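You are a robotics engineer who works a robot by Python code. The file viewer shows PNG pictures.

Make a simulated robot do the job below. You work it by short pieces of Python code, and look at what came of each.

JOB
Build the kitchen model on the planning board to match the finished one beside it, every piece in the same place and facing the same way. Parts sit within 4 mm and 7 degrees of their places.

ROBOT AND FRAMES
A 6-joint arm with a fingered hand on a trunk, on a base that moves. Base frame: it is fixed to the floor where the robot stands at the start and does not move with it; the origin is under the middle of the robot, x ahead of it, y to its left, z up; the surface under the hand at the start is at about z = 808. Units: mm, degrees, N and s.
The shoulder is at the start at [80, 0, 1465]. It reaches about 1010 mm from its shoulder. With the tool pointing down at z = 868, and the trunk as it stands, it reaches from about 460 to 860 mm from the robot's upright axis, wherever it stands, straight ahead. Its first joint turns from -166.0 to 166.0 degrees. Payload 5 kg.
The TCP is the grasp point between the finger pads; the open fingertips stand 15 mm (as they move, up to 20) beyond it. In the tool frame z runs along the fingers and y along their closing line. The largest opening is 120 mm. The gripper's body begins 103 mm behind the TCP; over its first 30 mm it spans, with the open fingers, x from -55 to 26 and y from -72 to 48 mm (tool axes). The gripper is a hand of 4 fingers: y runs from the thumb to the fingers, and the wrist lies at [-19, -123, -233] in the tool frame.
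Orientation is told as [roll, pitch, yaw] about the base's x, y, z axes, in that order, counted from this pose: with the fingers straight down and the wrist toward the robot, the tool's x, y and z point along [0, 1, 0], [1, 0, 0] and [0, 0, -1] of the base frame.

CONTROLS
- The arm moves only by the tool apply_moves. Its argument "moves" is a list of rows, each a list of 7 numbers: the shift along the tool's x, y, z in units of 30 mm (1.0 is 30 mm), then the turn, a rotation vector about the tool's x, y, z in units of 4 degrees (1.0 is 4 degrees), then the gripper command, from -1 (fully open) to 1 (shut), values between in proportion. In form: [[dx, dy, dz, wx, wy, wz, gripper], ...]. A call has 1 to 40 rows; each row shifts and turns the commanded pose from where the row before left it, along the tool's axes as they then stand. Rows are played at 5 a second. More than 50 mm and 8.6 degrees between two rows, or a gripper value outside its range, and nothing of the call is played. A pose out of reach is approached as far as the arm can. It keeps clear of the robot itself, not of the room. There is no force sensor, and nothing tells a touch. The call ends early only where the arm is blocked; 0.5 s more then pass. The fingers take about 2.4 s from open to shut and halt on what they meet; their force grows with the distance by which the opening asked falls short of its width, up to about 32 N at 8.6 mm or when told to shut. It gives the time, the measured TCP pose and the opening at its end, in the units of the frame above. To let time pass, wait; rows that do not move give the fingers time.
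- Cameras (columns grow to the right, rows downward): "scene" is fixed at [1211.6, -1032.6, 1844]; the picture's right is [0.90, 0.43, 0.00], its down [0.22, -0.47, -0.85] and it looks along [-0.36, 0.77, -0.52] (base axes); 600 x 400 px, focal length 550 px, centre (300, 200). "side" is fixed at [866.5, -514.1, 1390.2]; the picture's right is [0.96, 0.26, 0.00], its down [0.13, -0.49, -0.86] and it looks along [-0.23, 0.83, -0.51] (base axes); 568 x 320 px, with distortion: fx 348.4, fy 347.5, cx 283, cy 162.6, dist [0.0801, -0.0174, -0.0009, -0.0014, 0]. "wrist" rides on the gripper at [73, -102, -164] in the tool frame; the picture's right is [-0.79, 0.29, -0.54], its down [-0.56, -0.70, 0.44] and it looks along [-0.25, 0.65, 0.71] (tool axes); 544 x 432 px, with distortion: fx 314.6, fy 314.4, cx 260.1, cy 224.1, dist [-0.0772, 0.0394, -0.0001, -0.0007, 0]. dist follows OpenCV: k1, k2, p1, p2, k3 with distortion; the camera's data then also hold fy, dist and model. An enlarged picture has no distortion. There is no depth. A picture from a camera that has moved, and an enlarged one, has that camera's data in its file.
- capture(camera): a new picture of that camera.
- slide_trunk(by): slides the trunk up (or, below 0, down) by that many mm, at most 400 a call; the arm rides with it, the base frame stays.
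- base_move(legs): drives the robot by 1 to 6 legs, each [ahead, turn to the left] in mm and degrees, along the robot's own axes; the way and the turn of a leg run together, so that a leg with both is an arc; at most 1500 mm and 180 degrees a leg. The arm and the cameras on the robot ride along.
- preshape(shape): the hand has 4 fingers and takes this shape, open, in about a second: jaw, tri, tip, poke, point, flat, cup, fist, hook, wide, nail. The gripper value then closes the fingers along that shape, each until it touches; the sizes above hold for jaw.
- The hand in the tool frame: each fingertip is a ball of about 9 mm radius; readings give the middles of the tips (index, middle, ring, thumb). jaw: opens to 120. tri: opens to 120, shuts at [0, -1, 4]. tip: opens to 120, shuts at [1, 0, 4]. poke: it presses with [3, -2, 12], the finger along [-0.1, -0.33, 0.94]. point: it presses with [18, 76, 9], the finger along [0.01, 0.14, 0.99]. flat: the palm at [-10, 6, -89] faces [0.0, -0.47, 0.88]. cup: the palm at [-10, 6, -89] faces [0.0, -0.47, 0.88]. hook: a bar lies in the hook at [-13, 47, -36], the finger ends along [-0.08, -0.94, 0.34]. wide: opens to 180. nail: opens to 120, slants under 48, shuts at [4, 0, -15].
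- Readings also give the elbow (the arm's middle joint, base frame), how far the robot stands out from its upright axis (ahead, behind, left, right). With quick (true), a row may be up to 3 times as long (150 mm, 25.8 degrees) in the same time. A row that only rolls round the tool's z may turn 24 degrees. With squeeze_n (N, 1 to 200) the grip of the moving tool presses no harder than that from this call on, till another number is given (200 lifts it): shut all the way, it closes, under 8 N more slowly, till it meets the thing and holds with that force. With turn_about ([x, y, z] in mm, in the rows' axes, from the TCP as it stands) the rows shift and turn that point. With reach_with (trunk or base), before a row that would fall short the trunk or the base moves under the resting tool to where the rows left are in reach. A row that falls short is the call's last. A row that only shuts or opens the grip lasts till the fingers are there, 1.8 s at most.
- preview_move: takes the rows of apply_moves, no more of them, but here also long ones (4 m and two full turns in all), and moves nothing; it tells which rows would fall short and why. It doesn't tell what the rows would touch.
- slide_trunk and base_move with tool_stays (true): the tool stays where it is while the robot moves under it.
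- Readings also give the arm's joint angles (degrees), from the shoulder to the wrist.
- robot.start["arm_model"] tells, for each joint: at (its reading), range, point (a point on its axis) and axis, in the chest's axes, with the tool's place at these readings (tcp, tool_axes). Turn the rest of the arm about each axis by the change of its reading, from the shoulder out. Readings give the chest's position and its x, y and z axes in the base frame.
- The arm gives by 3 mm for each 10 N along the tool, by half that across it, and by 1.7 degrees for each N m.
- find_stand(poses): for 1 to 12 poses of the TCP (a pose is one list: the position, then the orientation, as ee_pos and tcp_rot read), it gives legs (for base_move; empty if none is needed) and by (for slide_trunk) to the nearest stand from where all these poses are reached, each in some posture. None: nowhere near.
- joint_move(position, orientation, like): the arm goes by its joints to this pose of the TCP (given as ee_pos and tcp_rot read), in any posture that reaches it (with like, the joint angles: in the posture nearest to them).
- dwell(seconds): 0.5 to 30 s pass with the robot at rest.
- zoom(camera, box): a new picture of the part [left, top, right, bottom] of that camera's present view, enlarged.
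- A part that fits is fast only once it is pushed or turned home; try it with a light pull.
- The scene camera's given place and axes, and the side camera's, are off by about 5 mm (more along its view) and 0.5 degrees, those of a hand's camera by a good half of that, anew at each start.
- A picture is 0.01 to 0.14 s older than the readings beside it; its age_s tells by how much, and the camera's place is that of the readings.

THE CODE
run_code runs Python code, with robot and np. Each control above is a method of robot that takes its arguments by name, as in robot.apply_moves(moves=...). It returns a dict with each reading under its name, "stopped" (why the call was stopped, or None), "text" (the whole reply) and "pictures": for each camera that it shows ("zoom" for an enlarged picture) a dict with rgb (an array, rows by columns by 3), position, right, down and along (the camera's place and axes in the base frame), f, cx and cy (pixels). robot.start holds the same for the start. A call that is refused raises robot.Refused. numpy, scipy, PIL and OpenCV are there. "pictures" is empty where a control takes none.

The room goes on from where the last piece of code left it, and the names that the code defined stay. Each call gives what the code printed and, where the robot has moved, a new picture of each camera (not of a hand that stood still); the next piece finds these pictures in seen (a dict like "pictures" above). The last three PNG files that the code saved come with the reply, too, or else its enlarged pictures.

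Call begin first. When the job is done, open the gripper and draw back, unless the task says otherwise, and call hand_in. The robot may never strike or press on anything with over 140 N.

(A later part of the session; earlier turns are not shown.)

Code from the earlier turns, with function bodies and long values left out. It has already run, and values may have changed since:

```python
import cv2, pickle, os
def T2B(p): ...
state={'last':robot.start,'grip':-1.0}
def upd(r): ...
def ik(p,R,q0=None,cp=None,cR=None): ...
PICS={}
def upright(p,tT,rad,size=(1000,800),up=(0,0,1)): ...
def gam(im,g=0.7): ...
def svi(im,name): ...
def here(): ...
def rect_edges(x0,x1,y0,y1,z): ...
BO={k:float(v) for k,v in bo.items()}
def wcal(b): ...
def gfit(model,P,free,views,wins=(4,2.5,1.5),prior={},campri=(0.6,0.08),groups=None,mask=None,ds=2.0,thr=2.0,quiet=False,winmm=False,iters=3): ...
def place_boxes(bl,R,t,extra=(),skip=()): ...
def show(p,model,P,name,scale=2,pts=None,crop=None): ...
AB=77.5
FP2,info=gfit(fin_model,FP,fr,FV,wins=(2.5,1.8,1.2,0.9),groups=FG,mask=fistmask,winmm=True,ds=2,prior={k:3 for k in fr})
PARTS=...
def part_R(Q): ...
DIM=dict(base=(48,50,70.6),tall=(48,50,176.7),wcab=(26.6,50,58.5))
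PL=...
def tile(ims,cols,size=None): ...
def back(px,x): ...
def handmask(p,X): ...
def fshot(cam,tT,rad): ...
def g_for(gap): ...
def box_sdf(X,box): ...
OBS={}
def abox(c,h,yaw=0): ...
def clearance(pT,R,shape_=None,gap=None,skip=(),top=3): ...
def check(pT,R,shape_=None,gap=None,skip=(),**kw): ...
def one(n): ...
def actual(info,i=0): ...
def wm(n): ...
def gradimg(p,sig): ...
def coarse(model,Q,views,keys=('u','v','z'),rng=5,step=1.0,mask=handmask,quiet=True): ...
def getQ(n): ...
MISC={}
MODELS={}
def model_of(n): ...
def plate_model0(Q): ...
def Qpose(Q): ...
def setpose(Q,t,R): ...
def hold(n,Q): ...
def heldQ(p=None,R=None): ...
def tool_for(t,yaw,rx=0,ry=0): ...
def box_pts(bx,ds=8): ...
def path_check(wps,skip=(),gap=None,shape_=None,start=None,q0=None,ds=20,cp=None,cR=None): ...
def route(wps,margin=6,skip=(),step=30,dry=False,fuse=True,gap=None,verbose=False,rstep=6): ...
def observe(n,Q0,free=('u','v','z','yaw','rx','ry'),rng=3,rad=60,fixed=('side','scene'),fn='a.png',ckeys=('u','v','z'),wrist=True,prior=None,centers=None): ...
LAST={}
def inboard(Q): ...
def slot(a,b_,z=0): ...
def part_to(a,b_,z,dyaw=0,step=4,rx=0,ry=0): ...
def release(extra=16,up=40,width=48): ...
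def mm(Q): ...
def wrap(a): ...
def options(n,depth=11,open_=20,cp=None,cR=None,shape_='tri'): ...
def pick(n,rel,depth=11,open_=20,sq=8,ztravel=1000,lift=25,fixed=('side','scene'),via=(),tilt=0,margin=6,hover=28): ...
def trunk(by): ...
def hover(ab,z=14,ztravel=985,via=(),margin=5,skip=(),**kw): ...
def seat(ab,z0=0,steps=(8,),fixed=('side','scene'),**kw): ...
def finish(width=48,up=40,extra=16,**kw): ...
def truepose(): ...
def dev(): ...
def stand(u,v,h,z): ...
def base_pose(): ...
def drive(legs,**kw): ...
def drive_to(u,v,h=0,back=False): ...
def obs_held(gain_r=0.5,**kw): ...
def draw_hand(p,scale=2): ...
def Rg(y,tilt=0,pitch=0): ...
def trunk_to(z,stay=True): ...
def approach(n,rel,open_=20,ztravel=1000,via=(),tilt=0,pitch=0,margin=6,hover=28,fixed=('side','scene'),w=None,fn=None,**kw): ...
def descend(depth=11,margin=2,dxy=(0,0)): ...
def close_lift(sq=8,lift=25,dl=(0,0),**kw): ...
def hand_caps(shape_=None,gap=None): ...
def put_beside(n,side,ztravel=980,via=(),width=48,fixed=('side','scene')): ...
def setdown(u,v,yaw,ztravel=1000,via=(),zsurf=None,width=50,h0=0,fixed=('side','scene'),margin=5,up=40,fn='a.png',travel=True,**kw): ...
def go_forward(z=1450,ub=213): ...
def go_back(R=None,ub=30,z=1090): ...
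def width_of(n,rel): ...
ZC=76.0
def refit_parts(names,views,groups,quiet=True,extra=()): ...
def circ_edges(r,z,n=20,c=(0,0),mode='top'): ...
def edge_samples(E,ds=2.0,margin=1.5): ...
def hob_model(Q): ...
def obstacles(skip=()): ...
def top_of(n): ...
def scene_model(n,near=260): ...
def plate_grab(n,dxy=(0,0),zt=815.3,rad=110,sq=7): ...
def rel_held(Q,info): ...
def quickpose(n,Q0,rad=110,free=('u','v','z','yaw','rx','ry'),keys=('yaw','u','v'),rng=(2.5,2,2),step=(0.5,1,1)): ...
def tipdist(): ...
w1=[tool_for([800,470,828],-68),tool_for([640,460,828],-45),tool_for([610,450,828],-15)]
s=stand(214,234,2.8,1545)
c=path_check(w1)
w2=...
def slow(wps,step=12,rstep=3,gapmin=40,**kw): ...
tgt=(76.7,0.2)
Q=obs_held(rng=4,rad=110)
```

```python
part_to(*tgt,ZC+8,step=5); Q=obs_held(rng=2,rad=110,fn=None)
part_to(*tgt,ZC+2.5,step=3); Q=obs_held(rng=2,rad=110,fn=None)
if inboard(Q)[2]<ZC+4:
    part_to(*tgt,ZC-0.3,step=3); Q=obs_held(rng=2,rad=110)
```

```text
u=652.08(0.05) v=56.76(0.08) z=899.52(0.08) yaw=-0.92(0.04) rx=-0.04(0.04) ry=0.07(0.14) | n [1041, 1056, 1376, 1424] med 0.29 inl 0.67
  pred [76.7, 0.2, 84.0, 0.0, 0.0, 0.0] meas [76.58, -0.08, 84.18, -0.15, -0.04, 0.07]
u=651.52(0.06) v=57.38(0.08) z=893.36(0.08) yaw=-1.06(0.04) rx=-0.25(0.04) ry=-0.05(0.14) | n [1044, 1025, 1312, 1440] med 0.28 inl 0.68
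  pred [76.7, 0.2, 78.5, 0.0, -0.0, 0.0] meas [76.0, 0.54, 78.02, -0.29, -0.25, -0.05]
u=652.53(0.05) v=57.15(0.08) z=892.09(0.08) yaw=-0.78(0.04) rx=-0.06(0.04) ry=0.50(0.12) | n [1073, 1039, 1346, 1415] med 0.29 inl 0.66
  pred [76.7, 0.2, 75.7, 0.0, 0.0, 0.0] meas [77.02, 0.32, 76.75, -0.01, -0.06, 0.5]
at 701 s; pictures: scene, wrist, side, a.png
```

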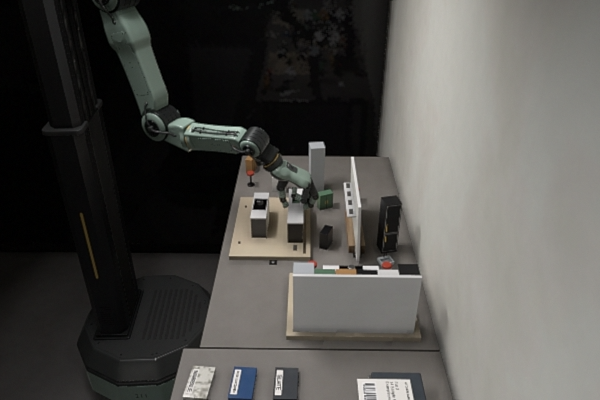

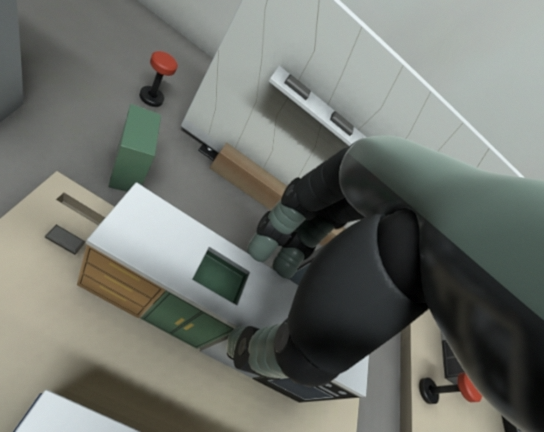

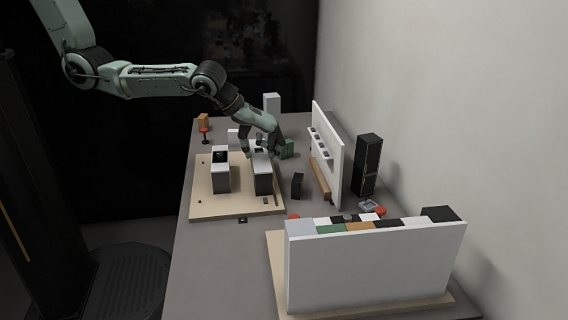

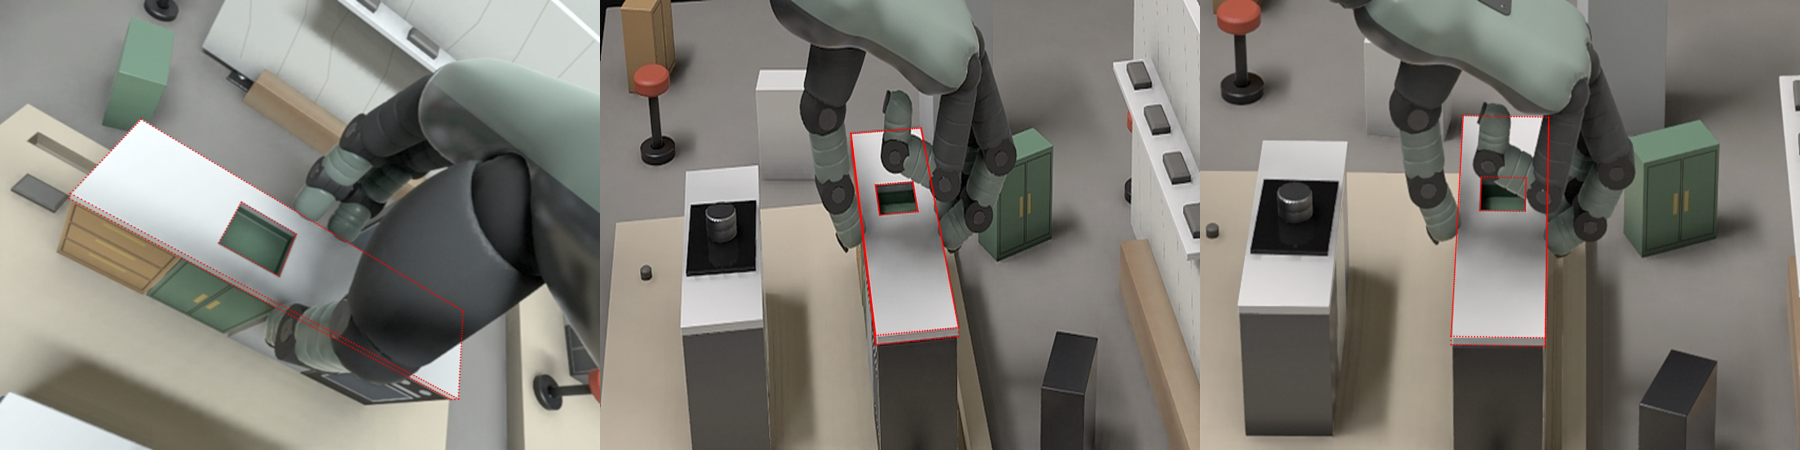

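```python
finish(50,extra=24,rad=110)
PL['counter'].update(trust=True,rx=0,ry=0)
def sink_model(Q):
    R=part_R(Q);t=Qpose(Q)[0]
    ex=rect_edges(Q['i0'],Q['i1'],-Q['iw']/2,Q['iw']/2,0)
    a,b_=place_boxes([([-Q['d']/2,-Q['w']/2,-Q['t']],[Q['d']/2,Q['w']/2,0])],R,t,ex)
    return a,b_+[(t+R@[Q['d']/2-9,0,9],R,np.array([7,2.5,9]))]
MODELS['sink']=sink_model; MISC['sink']=dict(u=924.4,v=-131.5,z=815,yaw=109.5,d=33.5,w=40.5,t=7,i0=-13,i1=8,iw=31,rx=0,ry=0); del OBS['sink']
V=[fshot('side',[924,-131,815],30),fshot('scene',[924,-131,815],30),wcal(PICS['k2z'])]
m,m1=scene_model('sink')
Q0=coarse(m1,MISC['sink'],V,rng=4,quiet=False)
Q,info=gfit(m,Q0,['u','v','z','yaw','d','w','t','i0','i1','iw'],V,wins=(2,1.2,0.8),groups=[-1,-1,0],mask=handmask,winmm=True,ds=1.5,prior={k:2 for k in Q0})
ims=[]
for c in info['cams']:
    U=upright(c,[924,-131,818],32,size=(600,500),up=(0,0,1) if c.get('cam')!='wrist' else (1,0,0)); ims.append(show(U,m1,Q,None,1))
svi(tile(ims,3),'b.png')
```

```text
u=652.42(0.04) v=57.52(0.08) z=891.82(0.08) yaw=-0.64(0.03) rx=-0.03(0.04) ry=0.88(0.14) | n [1022, 1075, 1676, 1634] med 0.27 inl 0.69
final counter [76.9, 0.69, 76.48, 0.13, -0.03, 0.88] (77.5, 0)
coarse [-1.  1.  2.] 127.6 60.7
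u=923.61(0.09) v=-130.27(0.14) z=816.88(0.12) yaw=109.70(0.25) d=34.21(0.19) w=40.15(0.12) t=9.07(0.23) i0=-14.09(0.16) i1=7.97(0.15) iw=32.24(0.16) | n [256, 302, 693] med 0.26 inl 0.67
at 704 s; pictures: scene, wrist, side, a.png, b.png
```

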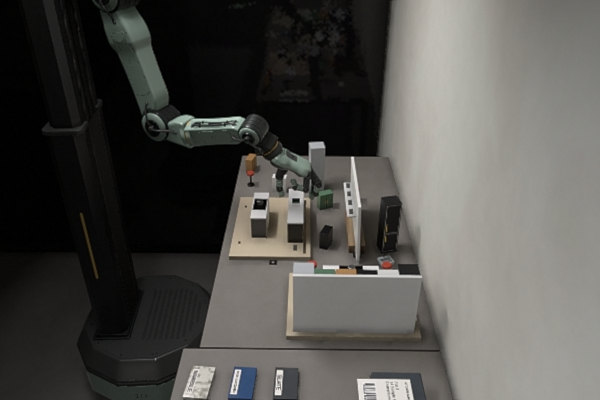

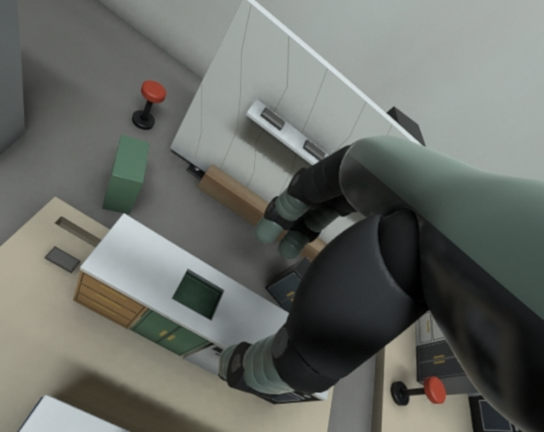

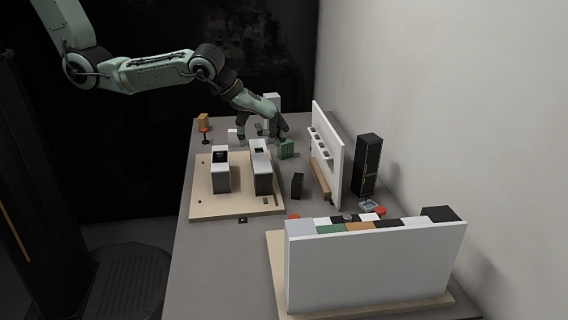

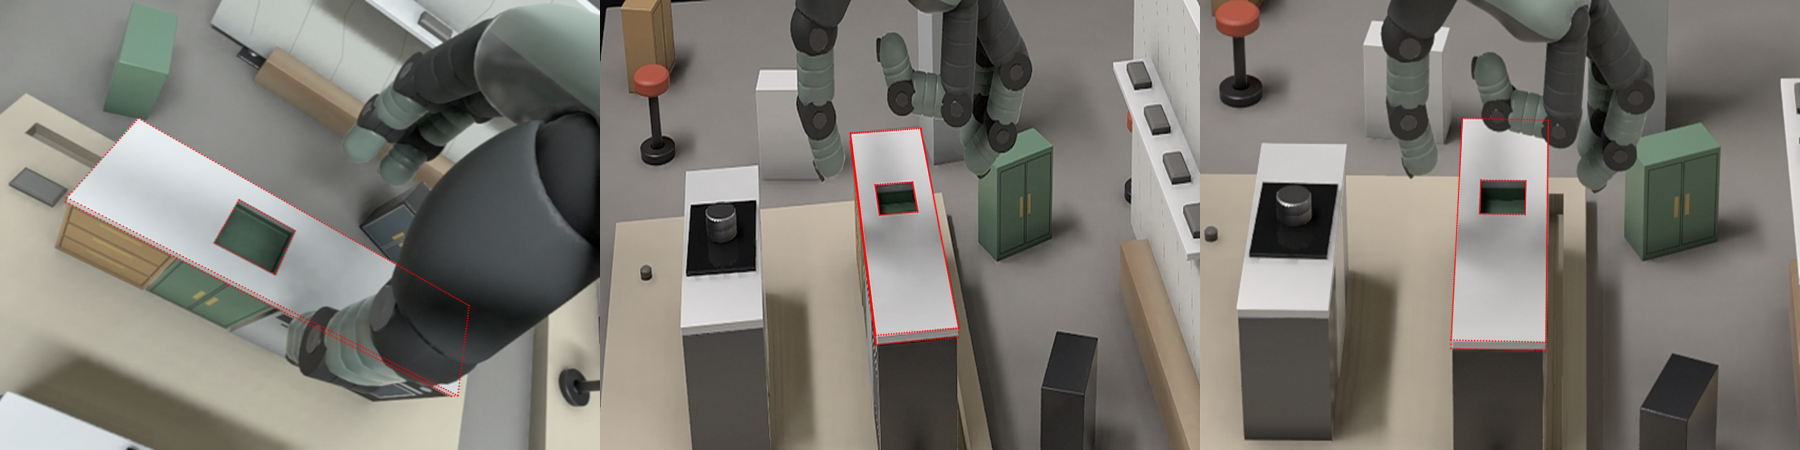

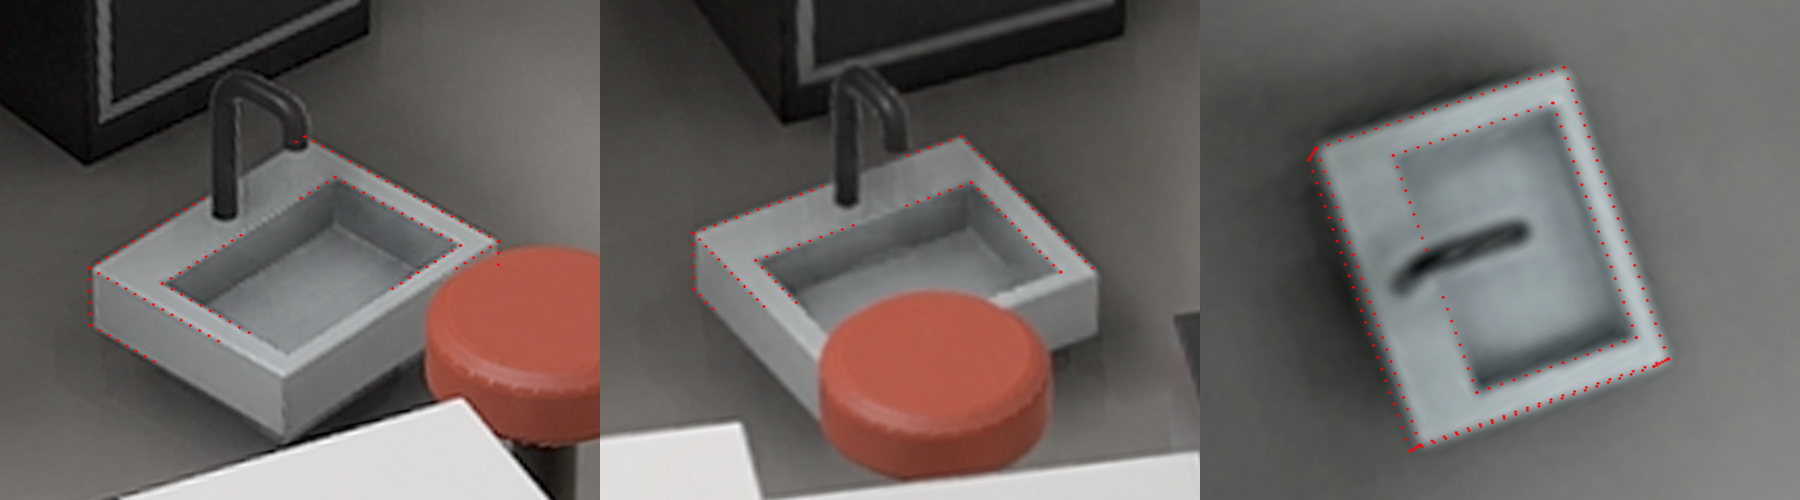

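```python
import inspect
SINKQ=dict(Q)
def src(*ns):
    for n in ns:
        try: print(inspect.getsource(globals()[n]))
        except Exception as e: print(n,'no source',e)
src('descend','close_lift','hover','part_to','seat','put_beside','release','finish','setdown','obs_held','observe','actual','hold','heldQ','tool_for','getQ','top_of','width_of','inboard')
```

```text
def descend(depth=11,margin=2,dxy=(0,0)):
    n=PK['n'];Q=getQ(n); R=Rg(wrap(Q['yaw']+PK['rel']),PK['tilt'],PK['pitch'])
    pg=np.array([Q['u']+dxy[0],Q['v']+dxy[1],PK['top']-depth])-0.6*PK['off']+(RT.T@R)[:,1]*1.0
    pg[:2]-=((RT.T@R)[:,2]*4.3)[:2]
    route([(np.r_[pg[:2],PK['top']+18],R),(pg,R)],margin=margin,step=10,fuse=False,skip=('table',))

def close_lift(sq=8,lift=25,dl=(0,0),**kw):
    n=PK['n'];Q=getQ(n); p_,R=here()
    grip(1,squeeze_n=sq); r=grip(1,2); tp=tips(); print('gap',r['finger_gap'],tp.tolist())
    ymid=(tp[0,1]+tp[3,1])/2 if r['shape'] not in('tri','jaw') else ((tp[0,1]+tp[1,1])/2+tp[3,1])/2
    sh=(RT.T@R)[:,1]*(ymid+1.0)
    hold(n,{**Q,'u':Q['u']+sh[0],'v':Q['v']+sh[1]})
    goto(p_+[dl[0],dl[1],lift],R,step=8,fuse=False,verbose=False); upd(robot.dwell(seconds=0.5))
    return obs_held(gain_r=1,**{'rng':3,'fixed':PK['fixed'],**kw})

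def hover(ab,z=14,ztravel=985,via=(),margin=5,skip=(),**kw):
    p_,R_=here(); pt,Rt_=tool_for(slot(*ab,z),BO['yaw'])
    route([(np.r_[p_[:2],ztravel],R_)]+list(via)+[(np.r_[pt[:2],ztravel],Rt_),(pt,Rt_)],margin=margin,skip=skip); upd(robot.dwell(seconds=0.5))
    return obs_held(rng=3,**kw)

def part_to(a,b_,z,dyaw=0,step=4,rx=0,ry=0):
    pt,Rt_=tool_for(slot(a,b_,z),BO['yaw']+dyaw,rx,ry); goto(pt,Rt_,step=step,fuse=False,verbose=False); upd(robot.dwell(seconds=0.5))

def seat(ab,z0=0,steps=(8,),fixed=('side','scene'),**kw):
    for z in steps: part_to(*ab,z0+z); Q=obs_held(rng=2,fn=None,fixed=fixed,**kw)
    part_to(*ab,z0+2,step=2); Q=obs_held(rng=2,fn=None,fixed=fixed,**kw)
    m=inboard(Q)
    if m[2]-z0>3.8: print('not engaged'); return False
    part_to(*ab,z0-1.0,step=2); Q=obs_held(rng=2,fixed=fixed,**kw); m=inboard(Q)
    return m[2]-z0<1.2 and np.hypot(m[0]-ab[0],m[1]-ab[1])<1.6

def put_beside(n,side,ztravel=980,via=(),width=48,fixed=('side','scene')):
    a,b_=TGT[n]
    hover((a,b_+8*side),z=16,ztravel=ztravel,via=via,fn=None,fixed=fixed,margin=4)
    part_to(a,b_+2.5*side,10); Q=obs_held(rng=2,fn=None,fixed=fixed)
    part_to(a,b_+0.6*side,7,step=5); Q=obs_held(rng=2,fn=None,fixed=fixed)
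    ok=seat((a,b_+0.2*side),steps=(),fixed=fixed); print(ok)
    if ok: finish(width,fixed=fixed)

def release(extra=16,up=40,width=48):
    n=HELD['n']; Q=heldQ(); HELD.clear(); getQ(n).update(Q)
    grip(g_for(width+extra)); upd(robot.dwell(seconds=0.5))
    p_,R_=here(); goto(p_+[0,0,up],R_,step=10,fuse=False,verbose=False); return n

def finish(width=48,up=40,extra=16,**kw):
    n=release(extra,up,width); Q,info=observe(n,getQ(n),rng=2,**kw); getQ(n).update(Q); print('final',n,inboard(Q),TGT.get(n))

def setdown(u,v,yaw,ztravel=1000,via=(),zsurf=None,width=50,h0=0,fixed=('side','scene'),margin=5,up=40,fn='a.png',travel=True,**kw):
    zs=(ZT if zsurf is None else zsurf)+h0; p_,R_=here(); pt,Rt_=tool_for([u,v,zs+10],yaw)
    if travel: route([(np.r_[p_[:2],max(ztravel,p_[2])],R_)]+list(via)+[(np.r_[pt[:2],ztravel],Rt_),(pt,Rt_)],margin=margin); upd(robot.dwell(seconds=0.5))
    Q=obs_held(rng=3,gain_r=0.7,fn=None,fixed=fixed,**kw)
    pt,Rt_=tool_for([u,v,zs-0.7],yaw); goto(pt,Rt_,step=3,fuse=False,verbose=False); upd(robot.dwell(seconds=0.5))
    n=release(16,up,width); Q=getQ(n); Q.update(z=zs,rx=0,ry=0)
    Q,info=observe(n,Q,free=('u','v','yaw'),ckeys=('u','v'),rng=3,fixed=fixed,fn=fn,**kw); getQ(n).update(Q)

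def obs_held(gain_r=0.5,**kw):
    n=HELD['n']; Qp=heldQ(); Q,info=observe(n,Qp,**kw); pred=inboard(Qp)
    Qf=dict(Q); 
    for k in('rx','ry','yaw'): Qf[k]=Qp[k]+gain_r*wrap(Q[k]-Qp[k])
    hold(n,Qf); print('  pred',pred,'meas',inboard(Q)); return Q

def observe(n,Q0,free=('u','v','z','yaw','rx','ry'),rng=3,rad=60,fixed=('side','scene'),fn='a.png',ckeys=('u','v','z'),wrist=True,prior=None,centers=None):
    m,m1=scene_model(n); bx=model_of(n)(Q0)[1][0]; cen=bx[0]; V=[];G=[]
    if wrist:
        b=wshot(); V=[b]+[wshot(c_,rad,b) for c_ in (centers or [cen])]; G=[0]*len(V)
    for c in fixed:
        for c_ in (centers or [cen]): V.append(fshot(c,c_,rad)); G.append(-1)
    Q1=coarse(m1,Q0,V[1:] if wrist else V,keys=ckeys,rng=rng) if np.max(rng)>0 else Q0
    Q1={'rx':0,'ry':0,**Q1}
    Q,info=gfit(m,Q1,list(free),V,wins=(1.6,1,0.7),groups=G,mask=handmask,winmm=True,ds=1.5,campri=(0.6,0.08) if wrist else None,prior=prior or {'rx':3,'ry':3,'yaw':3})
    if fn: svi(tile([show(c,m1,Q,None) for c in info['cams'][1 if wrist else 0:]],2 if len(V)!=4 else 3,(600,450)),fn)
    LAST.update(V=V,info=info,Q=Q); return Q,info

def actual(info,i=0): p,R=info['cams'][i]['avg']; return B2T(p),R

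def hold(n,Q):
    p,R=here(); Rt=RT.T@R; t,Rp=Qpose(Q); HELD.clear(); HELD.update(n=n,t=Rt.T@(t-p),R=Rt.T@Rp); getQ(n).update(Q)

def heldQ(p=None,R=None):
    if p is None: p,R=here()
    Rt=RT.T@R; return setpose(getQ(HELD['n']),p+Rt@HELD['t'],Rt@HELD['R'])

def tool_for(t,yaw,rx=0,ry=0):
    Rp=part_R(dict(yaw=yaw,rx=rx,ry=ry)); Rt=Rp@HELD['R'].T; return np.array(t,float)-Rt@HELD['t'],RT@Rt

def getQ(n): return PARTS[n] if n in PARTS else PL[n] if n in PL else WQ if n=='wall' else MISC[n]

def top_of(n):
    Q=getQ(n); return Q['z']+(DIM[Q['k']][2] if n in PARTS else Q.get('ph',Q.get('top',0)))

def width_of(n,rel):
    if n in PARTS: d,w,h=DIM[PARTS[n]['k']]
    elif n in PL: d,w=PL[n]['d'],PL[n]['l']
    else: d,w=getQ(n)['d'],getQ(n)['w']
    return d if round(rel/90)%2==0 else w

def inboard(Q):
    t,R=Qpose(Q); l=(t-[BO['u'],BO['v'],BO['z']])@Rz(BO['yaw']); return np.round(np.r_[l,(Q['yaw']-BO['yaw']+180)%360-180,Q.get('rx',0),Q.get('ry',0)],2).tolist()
at 704 s; pictures: none, as the robot has not moved
```

```python
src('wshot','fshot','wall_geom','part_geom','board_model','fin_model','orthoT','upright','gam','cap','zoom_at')
print(DIM, list(PICS.keys()))
a=robot.capture(camera='scene')['pictures']['scene']['rgb']; b=robot.capture(camera='side')['pictures']['side']['rgb']
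svi(cv2.resize(a,None,fx=2,fy=2,interpolation=cv2.INTER_CUBIC),'a.png'); svi(cv2.resize(b,None,fx=2,fy=2,interpolation=cv2.INTER_CUBIC),'b.png')
```

```text
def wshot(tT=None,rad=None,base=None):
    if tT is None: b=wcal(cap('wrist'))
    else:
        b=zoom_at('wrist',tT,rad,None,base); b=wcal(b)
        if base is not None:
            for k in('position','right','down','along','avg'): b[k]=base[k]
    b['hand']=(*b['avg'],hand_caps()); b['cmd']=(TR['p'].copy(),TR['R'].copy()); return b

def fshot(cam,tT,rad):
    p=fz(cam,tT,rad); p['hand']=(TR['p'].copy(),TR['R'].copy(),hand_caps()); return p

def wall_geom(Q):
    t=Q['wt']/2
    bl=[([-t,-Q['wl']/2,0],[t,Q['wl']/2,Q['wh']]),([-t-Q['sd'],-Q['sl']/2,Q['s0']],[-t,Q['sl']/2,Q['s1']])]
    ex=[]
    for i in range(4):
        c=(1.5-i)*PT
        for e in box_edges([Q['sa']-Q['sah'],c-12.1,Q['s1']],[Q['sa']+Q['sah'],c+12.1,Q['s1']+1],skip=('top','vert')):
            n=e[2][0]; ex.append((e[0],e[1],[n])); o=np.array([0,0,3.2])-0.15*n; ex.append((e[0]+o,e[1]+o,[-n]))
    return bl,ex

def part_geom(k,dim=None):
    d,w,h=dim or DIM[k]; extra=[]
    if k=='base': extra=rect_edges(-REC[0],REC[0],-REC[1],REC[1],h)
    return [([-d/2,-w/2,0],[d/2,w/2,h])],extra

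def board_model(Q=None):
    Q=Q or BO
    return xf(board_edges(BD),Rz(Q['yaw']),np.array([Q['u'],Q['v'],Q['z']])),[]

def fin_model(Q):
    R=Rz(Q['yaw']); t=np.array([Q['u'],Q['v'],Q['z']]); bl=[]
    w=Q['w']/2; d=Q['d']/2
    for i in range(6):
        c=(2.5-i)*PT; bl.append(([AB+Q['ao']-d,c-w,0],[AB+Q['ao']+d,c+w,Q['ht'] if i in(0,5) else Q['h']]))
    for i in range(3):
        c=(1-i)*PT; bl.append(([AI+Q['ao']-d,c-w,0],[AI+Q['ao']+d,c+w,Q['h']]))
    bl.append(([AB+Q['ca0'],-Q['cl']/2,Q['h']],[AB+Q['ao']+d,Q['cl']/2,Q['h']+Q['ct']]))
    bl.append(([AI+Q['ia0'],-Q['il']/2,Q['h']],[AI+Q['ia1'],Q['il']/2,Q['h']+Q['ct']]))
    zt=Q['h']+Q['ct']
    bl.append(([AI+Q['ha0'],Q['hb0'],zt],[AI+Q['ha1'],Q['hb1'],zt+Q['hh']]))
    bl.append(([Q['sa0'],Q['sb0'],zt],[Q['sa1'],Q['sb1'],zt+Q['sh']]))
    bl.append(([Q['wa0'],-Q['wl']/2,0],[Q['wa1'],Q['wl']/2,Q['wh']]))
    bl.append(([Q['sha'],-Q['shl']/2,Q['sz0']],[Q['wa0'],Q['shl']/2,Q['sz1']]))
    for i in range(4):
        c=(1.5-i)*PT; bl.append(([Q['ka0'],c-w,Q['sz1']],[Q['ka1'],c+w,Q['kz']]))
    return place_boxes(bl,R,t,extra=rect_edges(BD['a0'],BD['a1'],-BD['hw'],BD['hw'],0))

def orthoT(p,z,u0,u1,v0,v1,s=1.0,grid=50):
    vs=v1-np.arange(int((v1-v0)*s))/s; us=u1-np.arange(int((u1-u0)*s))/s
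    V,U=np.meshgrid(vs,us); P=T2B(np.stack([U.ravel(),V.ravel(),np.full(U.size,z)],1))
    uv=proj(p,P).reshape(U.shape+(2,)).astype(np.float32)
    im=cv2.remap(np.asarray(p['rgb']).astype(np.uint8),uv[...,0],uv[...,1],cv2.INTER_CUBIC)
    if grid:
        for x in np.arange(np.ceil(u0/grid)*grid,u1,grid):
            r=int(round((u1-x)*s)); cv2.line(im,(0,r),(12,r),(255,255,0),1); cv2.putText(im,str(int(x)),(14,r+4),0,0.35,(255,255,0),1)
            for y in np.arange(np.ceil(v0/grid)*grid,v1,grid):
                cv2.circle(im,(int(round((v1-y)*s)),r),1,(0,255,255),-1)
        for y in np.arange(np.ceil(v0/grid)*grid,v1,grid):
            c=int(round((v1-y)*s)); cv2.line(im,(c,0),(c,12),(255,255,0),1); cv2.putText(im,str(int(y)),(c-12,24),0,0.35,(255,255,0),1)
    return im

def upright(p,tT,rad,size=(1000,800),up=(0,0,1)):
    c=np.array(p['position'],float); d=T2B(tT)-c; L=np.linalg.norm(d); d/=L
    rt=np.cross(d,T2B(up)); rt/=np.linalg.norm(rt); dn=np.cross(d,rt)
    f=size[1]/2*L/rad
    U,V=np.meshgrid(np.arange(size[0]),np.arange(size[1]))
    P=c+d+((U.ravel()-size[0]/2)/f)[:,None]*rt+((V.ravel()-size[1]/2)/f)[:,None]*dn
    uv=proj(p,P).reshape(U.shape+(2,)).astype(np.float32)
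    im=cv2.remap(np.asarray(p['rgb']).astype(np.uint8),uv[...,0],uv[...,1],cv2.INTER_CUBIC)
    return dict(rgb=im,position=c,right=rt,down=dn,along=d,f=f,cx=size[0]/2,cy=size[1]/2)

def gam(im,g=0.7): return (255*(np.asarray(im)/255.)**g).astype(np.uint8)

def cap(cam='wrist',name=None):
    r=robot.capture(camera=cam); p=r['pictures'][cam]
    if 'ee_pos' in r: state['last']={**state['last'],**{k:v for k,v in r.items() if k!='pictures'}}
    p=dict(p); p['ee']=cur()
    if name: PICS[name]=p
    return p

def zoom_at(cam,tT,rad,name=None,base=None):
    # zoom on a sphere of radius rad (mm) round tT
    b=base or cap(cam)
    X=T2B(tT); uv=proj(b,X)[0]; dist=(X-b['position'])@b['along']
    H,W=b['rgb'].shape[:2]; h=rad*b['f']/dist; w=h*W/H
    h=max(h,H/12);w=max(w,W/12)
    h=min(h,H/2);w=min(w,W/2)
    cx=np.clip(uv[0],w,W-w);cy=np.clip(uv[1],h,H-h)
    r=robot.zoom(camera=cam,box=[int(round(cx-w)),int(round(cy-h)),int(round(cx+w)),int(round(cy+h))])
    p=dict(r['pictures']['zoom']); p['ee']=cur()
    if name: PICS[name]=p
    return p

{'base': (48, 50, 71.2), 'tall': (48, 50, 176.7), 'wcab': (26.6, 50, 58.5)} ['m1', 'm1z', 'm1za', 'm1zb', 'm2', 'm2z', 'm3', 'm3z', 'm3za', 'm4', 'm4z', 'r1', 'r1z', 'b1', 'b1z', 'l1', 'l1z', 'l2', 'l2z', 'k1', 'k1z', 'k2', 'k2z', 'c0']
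at 704 s; pictures: a.png, b.png
```

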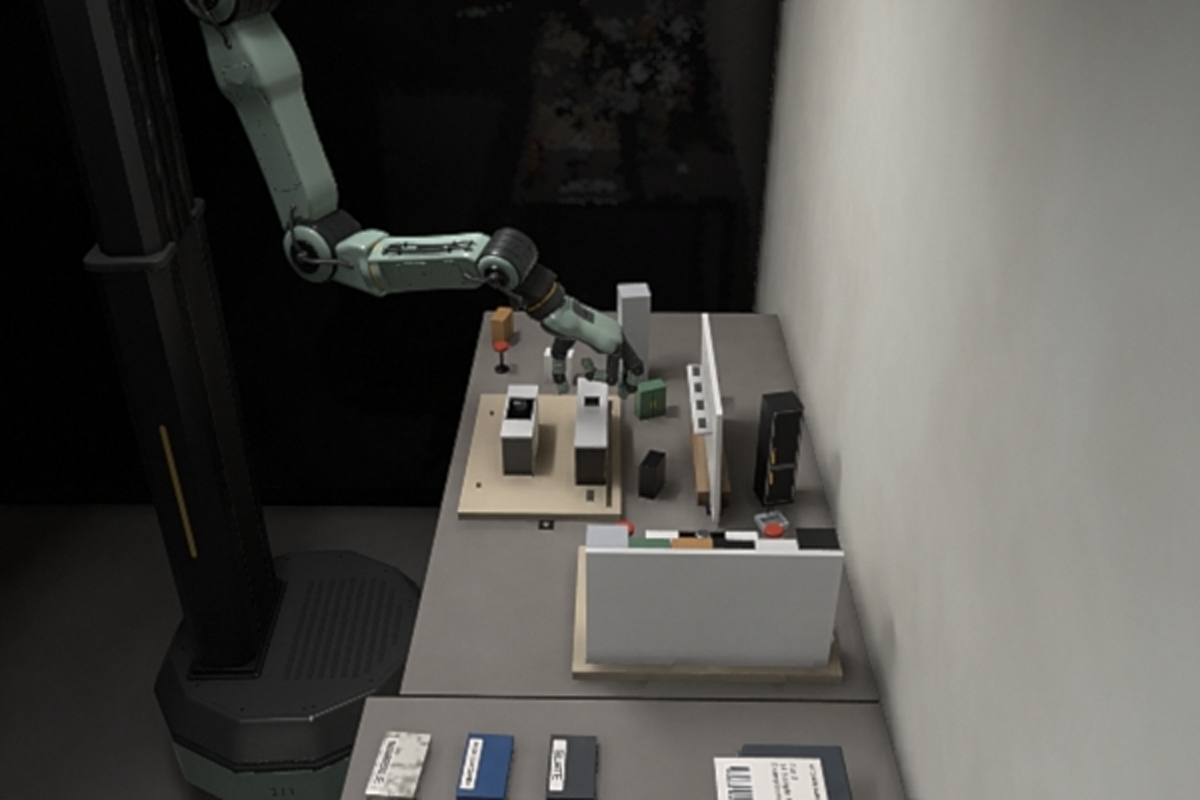

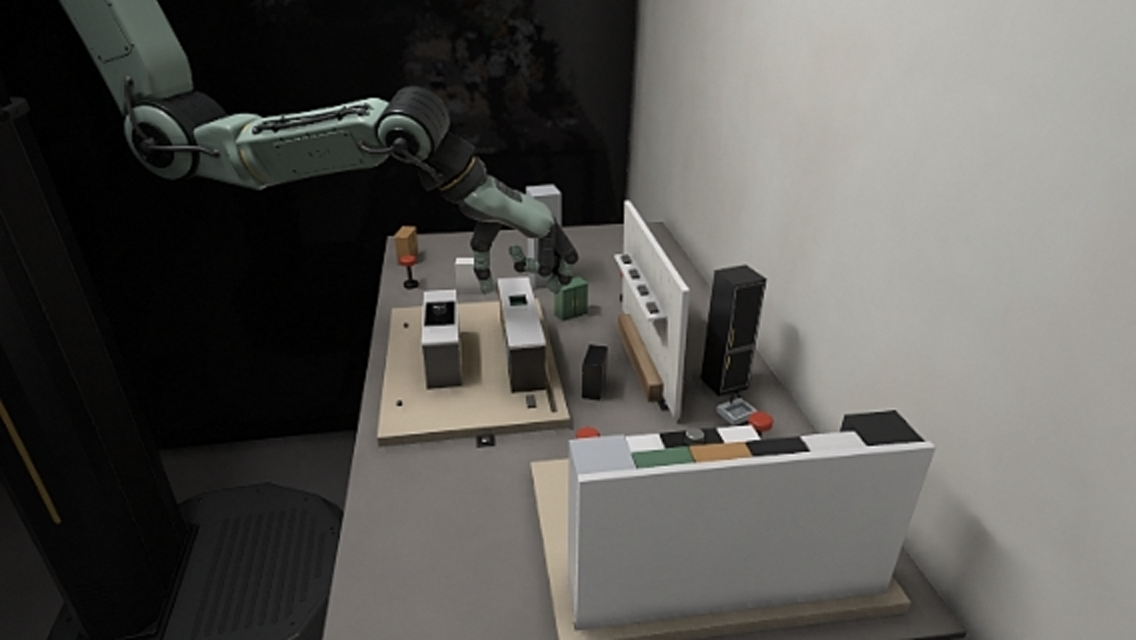

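```python
svi(gam(upright(wcal(PICS['m1z']),[803,-340,890],120,(1200,800))['rgb']),'a.png')
svi(gam(upright(wcal(PICS['m3z']),[803,-340,890],120,(1200,800))['rgb']),'b.png')
svi(tile([gam(fshot('side',[923,-130,812],40)['rgb']),gam(fshot('scene',[923,-130,812],40)['rgb'])],2,(700,450)),'c.png')
print(FP2)
```

```text
{'u': np.float64(803.8970040069361), 'v': np.float64(-314.9050341832717), 'z': np.float64(814.6101468709927), 'yaw': np.float64(-90.92493310885462), 'w': np.float64(50.12644182760801), 'd': np.float64(45.181994323179794), 'ao': np.float64(-0.999601574950244), 'h': np.float64(68.12981201088166), 'ht': np.float64(175.18703169841706), 'ca0': np.float64(-23.59369279233253), 'cl': np.float64(203.25386880094038), 'ct': np.float64(8.140215117221809), 'ia0': np.float64(-23.996809316782073), 'ia1': np.float64(22.751822671363808), 'il': np.float64(152.22931367523435), 'ha0': np.float64(-20.92204799359927), 'ha1': np.float64(18.66933853883521), 'hb0': np.float64(-32.550840995164435), 'hb1': np.float64(33.39972007517784), 'hh': np.float64(1.5855051895613361), 'sa0': np.float64(61.263777568049846), 'sa1': np.float64(89.46884794875676), 'sb0': np.float64(6.085088865884827), 'sb1': np.float64(42.009129167095836), 'sh': np.float64(9.14628662594209), 'wa0': np.float64(102.0093693693825), 'wa1': np.float64(111.0797246592096), 'wl': np.float64(306.77411908321426), 'wh': np.float64(182.41921199055938), 'sha': np.float64(75.05930997588007), 'shl': np.float64(199.9694776565604), 'sz0': np.float64(112.79544845588654), 'sz1': np.float64(117.02371559139489), 'ka0': np.float64(75.04258445063998), 'ka1': np.float64(101.19580532979677), 'kz': np.float64(173.66908472807708)}
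at 704 s; pictures: a.png, b.png, c.png
```

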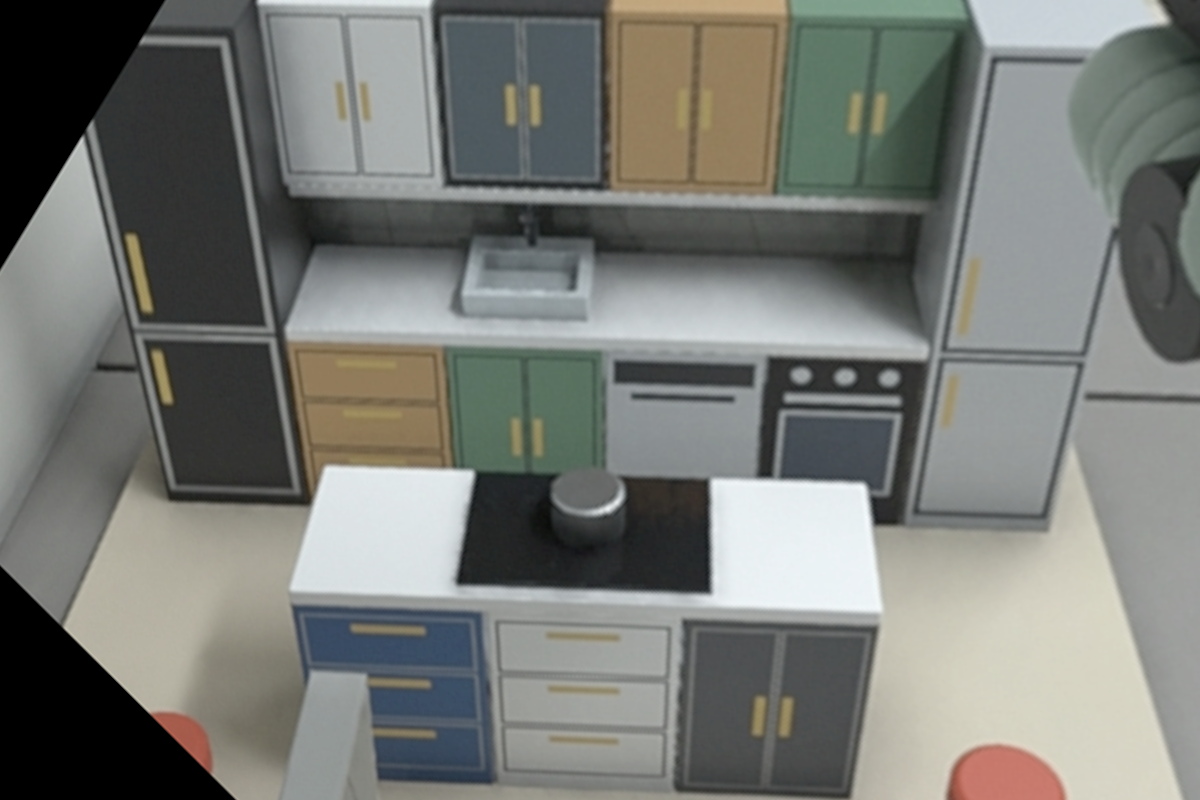

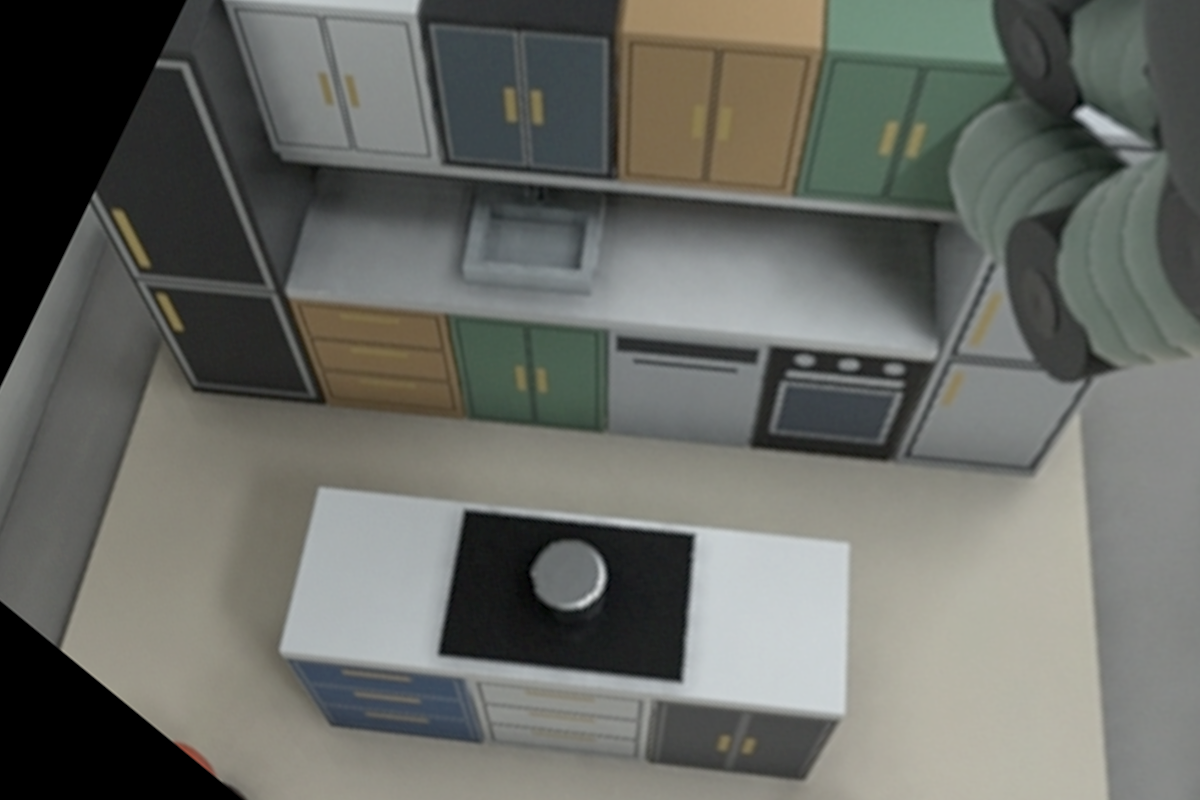

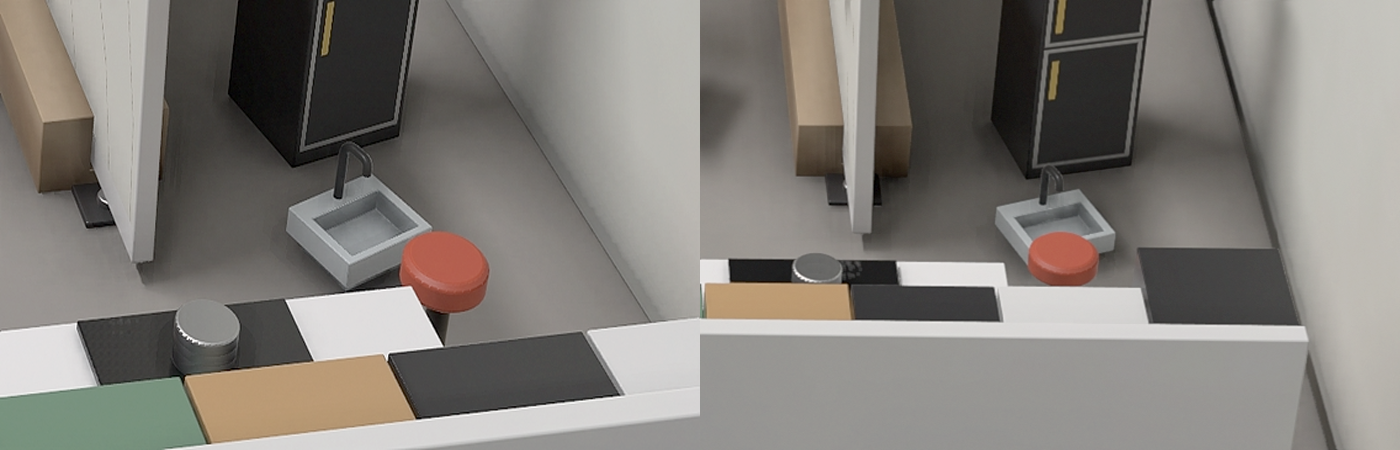

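```python
MISC['sink'].update(SINKQ)
for z in (1400,1480,1545):
    S=stand(213,230,0,z); print('chest',z)
    Q=PARTS['tblack']
    for pitch in (0,8,15):
        R=Rg(Q['yaw']-90,0,pitch); p=np.array([Q['u'],Q['v'],976.7-13])
        q,e,pts=ik(T2B(p),R,[-30,25,0,90,0,-80,0],S['cp'],S['cR']); print(' tblack',pitch,q,round(e,1),clearance(p,R,'tri',66,('tblack','table')))
    Q=MISC['sink']
    for tilt in (0,-8,8):
        R=Rg(Q['yaw']-180,tilt,0); p=np.array([Q['u'],Q['v'],816.5])
        q,e,pts=ik(T2B(p),R,[-30,25,0,90,0,-80,50],S['cp'],S['cR']); print(' sink',tilt,q,round(e,1),clearance(p,R,'tri',52,('tblack','table','sink')))
        S2=stand(213,230,0,z)
        print('    ',path_check([(p,R)],skip=('tblack','table','sink'),gap=52,start=(p+[0,0,250],R),q0=q,**S2))
print(state['last']['text'])
```

```text
chest 1400
 tblack 0 [ 31.6  39.7   0.   71.1  25.1 -83.3 -41.2] 0.0 [(5.8, 'room', 7), (36.0, 'wall0', 2), (57.5, 'wall1', 0)]
 tblack 8 [ 29.5  44.3   0.   64.9  19.1 -87.1 -39.5] 0.0 [(1.3, 'room', 7), (41.8, 'wall0', 1), (59.6, 'wall1', 0)]
 tblack 15 [ 27.7  48.9   0.   57.6  14.1 -89.4 -38.6] 0.0 [(-1.5, 'room', 7), (45.2, 'wall0', 1), (62.3, 'wall1', 0)]
 sink 0 [ 23.7  39.1   0.   47.5 -29.5 -62.6  54.7] 0.0 [(-4.6, 'wall0', 18), (1.4, 'finb', 7), (4.8, 'fin4', 7)]
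     {'e': 0.0, 'dq': np.float64(30.7), 'clear': [(-4.6, 'hand', 'wall0', 0), (-3.8, 'arm', 'wall0', 0), (1.4, 'hand', 'finb', 0), (4.8, 'hand', 'fin4', 0)], 'q': array([ 23.7,  39.1,   0. ,  47.5, -29.5, -62.6,  54.7]), 'q6': (np.float64(-93.3), np.float64(-62.6)), 'elb': np.float64(47.5)}
 sink -8 [ 21.7  45.8   0.   34.8 -35.8 -63.9  57.2] 0.0 [(2.8, 'finb', 7), (9.7, 'fin4', 7), (20.0, 'wall0', 19)]
     {'e': 0.0, 'dq': np.float64(34.7), 'clear': [(2.8, 'hand', 'finb', 0), (3.7, 'arm', 'wall0', 0), (9.7, 'hand', 'fin4', 0), (20.0, 'hand', 'wall0', 0)], 'q': array([ 21.7,  45.8,   0. ,  34.8, -35.8, -63.9,  57.2]), 'q6': (np.float64(-94.9), np.float64(-63.9)), 'elb': np.float64(34.8)}
 sink 8 [ 25.8  34.2   0.   55.5 -23.5 -59.2  53.7] 0.0 [(-29.6, 'wall0', 18), (0.0, 'finb', 7), (0.6, 'fin4', 7)]
     {'e': 0.0, 'dq': np.float64(31.6), 'clear': [(-29.6, 'hand', 'wall0', 0), (-13.6, 'arm', 'wall0', 0), (0.0, 'hand', 'finb', 0), (0.6, 'hand', 'fin4', 0)], 'q': array([ 25.8,  34.2,   0. ,  55.5, -23.5, -59.2,  53.7]), 'q6': (np.float64(-90.8), np.float64(-59.2)), 'elb': np.float64(55.5)}
chest 1480
 tblack 0 [ 31.6  37.7   0.   61.3  26.2 -72.6 -46.4] 0.0 [(5.8, 'room', 7), (36.0, 'wall0', 2), (57.5, 'wall1', 0)]
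 tblack 8 [ 29.5  42.5   0.   54.8  19.7 -75.9 -43.5] 0.0 [(1.3, 'room', 7), (41.8, 'wall0', 1), (59.6, 'wall1', 0)]
 tblack 15 [ 27.7  47.7   0.   46.4  14.4 -77.4 -41.6] 0.0 [(-1.5, 'room', 7), (45.2, 'wall0', 1), (62.3, 'wall1', 0)]
 sink 0 [ 23.8  49.8   0.   11.9 -40.8 -41.4  72.8] 5.9 [(-4.6, 'wall0', 18), (1.4, 'finb', 7), (4.8, 'fin4', 7)]
     {'e': 5.9, 'dq': np.float64(58.7), 'clear': [(-4.6, 'hand', 'wall0', 0), (-3.4, 'arm', 'wall0', 0), (1.4, 'hand', 'finb', 0), (4.8, 'hand', 'fin4', 0)], 'q': array([ 23.8,  49.8,   0. ,  11.9, -40.8, -41.4,  72.8]), 'q6': (np.float64(-84.1), np.float64(-41.4)), 'elb': np.float64(11.9)}
 sink -8 [ 22.1  50.5   0.   11.9 -43.6 -47.3  71.3] 22.4 [(2.8, 'finb', 7), (9.7, 'fin4', 7), (20.0, 'wall0', 19)]
     {'e': 22.4, 'dq': np.float64(51.1), 'clear': [(2.8, 'hand', 'finb', 0), (8.1, 'arm', 'wall0', 0), (9.7, 'hand', 'fin4', 0), (20.0, 'hand', 'wall0', 0)], 'q': array([ 22.1,  50.5,   0. ,  11.9, -43.6, -47.3,  71.3]), 'q6': (np.float64(-86.2), np.float64(-47.3)), 'elb': np.float64(11.9)}
 sink 8 [ 25.8  40.4   0.   29.9 -30.8 -41.9  65.1] 0.0 [(-29.6, 'wall0', 18), (0.0, 'finb', 7), (0.6, 'fin4', 7)]
     {'e': 0.0, 'dq': np.float64(46.8), 'clear': [(-29.6, 'hand', 'wall0', 0), (-13.6, 'arm', 'wall0', 0), (0.0, 'hand', 'finb', 0), (0.6, 'hand', 'fin4', 0)], 'q': array([ 25.8,  40.4,   0. ,  29.9, -30.8, -41.9,  65.1]), 'q6': (np.float64(-81.1), np.float64(-41.9)), 'elb': np.float64(29.9)}
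chest 1545
 tblack 0 [ 31.6  38.5   0.   49.   28.4 -62.3 -52.2] 0.0 [(5.8, 'room', 7), (36.0, 'wall0', 2), (57.5, 'wall1', 0)]
 tblack 8 [ 29.5  44.    0.   41.2  21.2 -64.4 -48. ] 0.0 [(1.3, 'room', 7), (41.8, 'wall0', 1), (59.6, 'wall1', 0)]
 tblack 15 [ 27.7  51.3   0.   28.2  15.8 -63.3 -45.7] 0.0 [(-1.5, 'room', 7), (45.2, 'wall0', 1), (62.3, 'wall1', 0)]
 sink 0 [ 24.4  45.3   0.   11.9 -44.9 -35.1  78. ] 41.2 [(-4.6, 'wall0', 18), (1.4, 'finb', 7), (4.8, 'fin4', 7)]
     {'e': 41.2, 'dq': np.float64(51.1), 'clear': [(-4.6, 'hand', 'wall0', 0), (1.4, 'hand', 'finb', 0), (4.8, 'hand', 'fin4', 0), (12.2, 'arm', 'wall0', 0)], 'q': array([ 24.4,  45.3,   0. ,  11.9, -44.9, -35.1,  78. ]), 'q6': (np.float64(-75.6), np.float64(-35.1)), 'elb': np.float64(11.9)}
 sink -8 [ 22.7  46.1   0.   11.9 -46.8 -41.   75.8] 55.9 [(2.8, 'finb', 7), (9.7, 'fin4', 7), (20.0, 'wall0', 19)]
     {'e': 55.9, 'dq': np.float64(42.6), 'clear': [(2.8, 'hand', 'finb', 0), (9.7, 'hand', 'fin4', 0), (19.5, 'arm', 'wall0', 0), (20.0, 'hand', 'wall0', 0)], 'q': array([ 22.7,  46.1,   0. ,  11.9, -46.8, -41. ,  75.8]), 'q6': (np.float64(-77.9), np.float64(-41.0)), 'elb': np.float64(11.9)}
 sink 8 [ 26.2  44.2   0.   11.9 -43.  -28.5  80. ] 29.0 [(-29.6, 'wall0', 18), (0.0, 'finb', 7), (0.6, 'fin4', 7)]
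     {'e': 29.0, 'dq': np.float64(57.6), 'clear': [(-29.6, 'hand', 'wall0', 0), (0.0, 'hand', 'finb', 0), (0.6, 'hand', 'fin4', 0), (6.3, 'arm', 'wall0', 0)], 'q': array([ 26.2,  44.2,   0. ,  11.9, -43. , -28.5,  80. ]), 'q6': (np.float64(-72.3), np.float64(-28.5)), 'elb': np.float64(11.9)}
t: 704.1
ee_pos: [569.8, 327.3, 937.6]
tcp_rot: [1.8, -0.4, 24.3]
finger_gap: 73.8
shape: tri
fingertips: [[10.8, 45.7, 5.0], [-11.2, 45.9, 5.2], [-32.9, -8.5, -65.3], [-0.5, -48.5, 3.0]]
joint angles: [29.2, 9.6, 0.0, 94.5, 17.7, -70.9, -26.0]
elbow: [131.9, 261.8, 1127.1]
joints allow a turn about the tool's z of: [180.0, -120.0]
trunk travel left (down, up): [-800.0, 40.0]
robot x, y, heading: [-46.8, 228.3, 27.4]
stands out: [678.0, 296.0, 338.0, 338.0]
chest position: [-46.7, 227.4, 1517.3]
chest axes: [[0.8861, 0.4636, 0.0001], [-0.4636, 0.8861, 0.0], [-0.0001, 0.0, 1.0]]
at 704 s; pictures: none, as the robot has not moved
```

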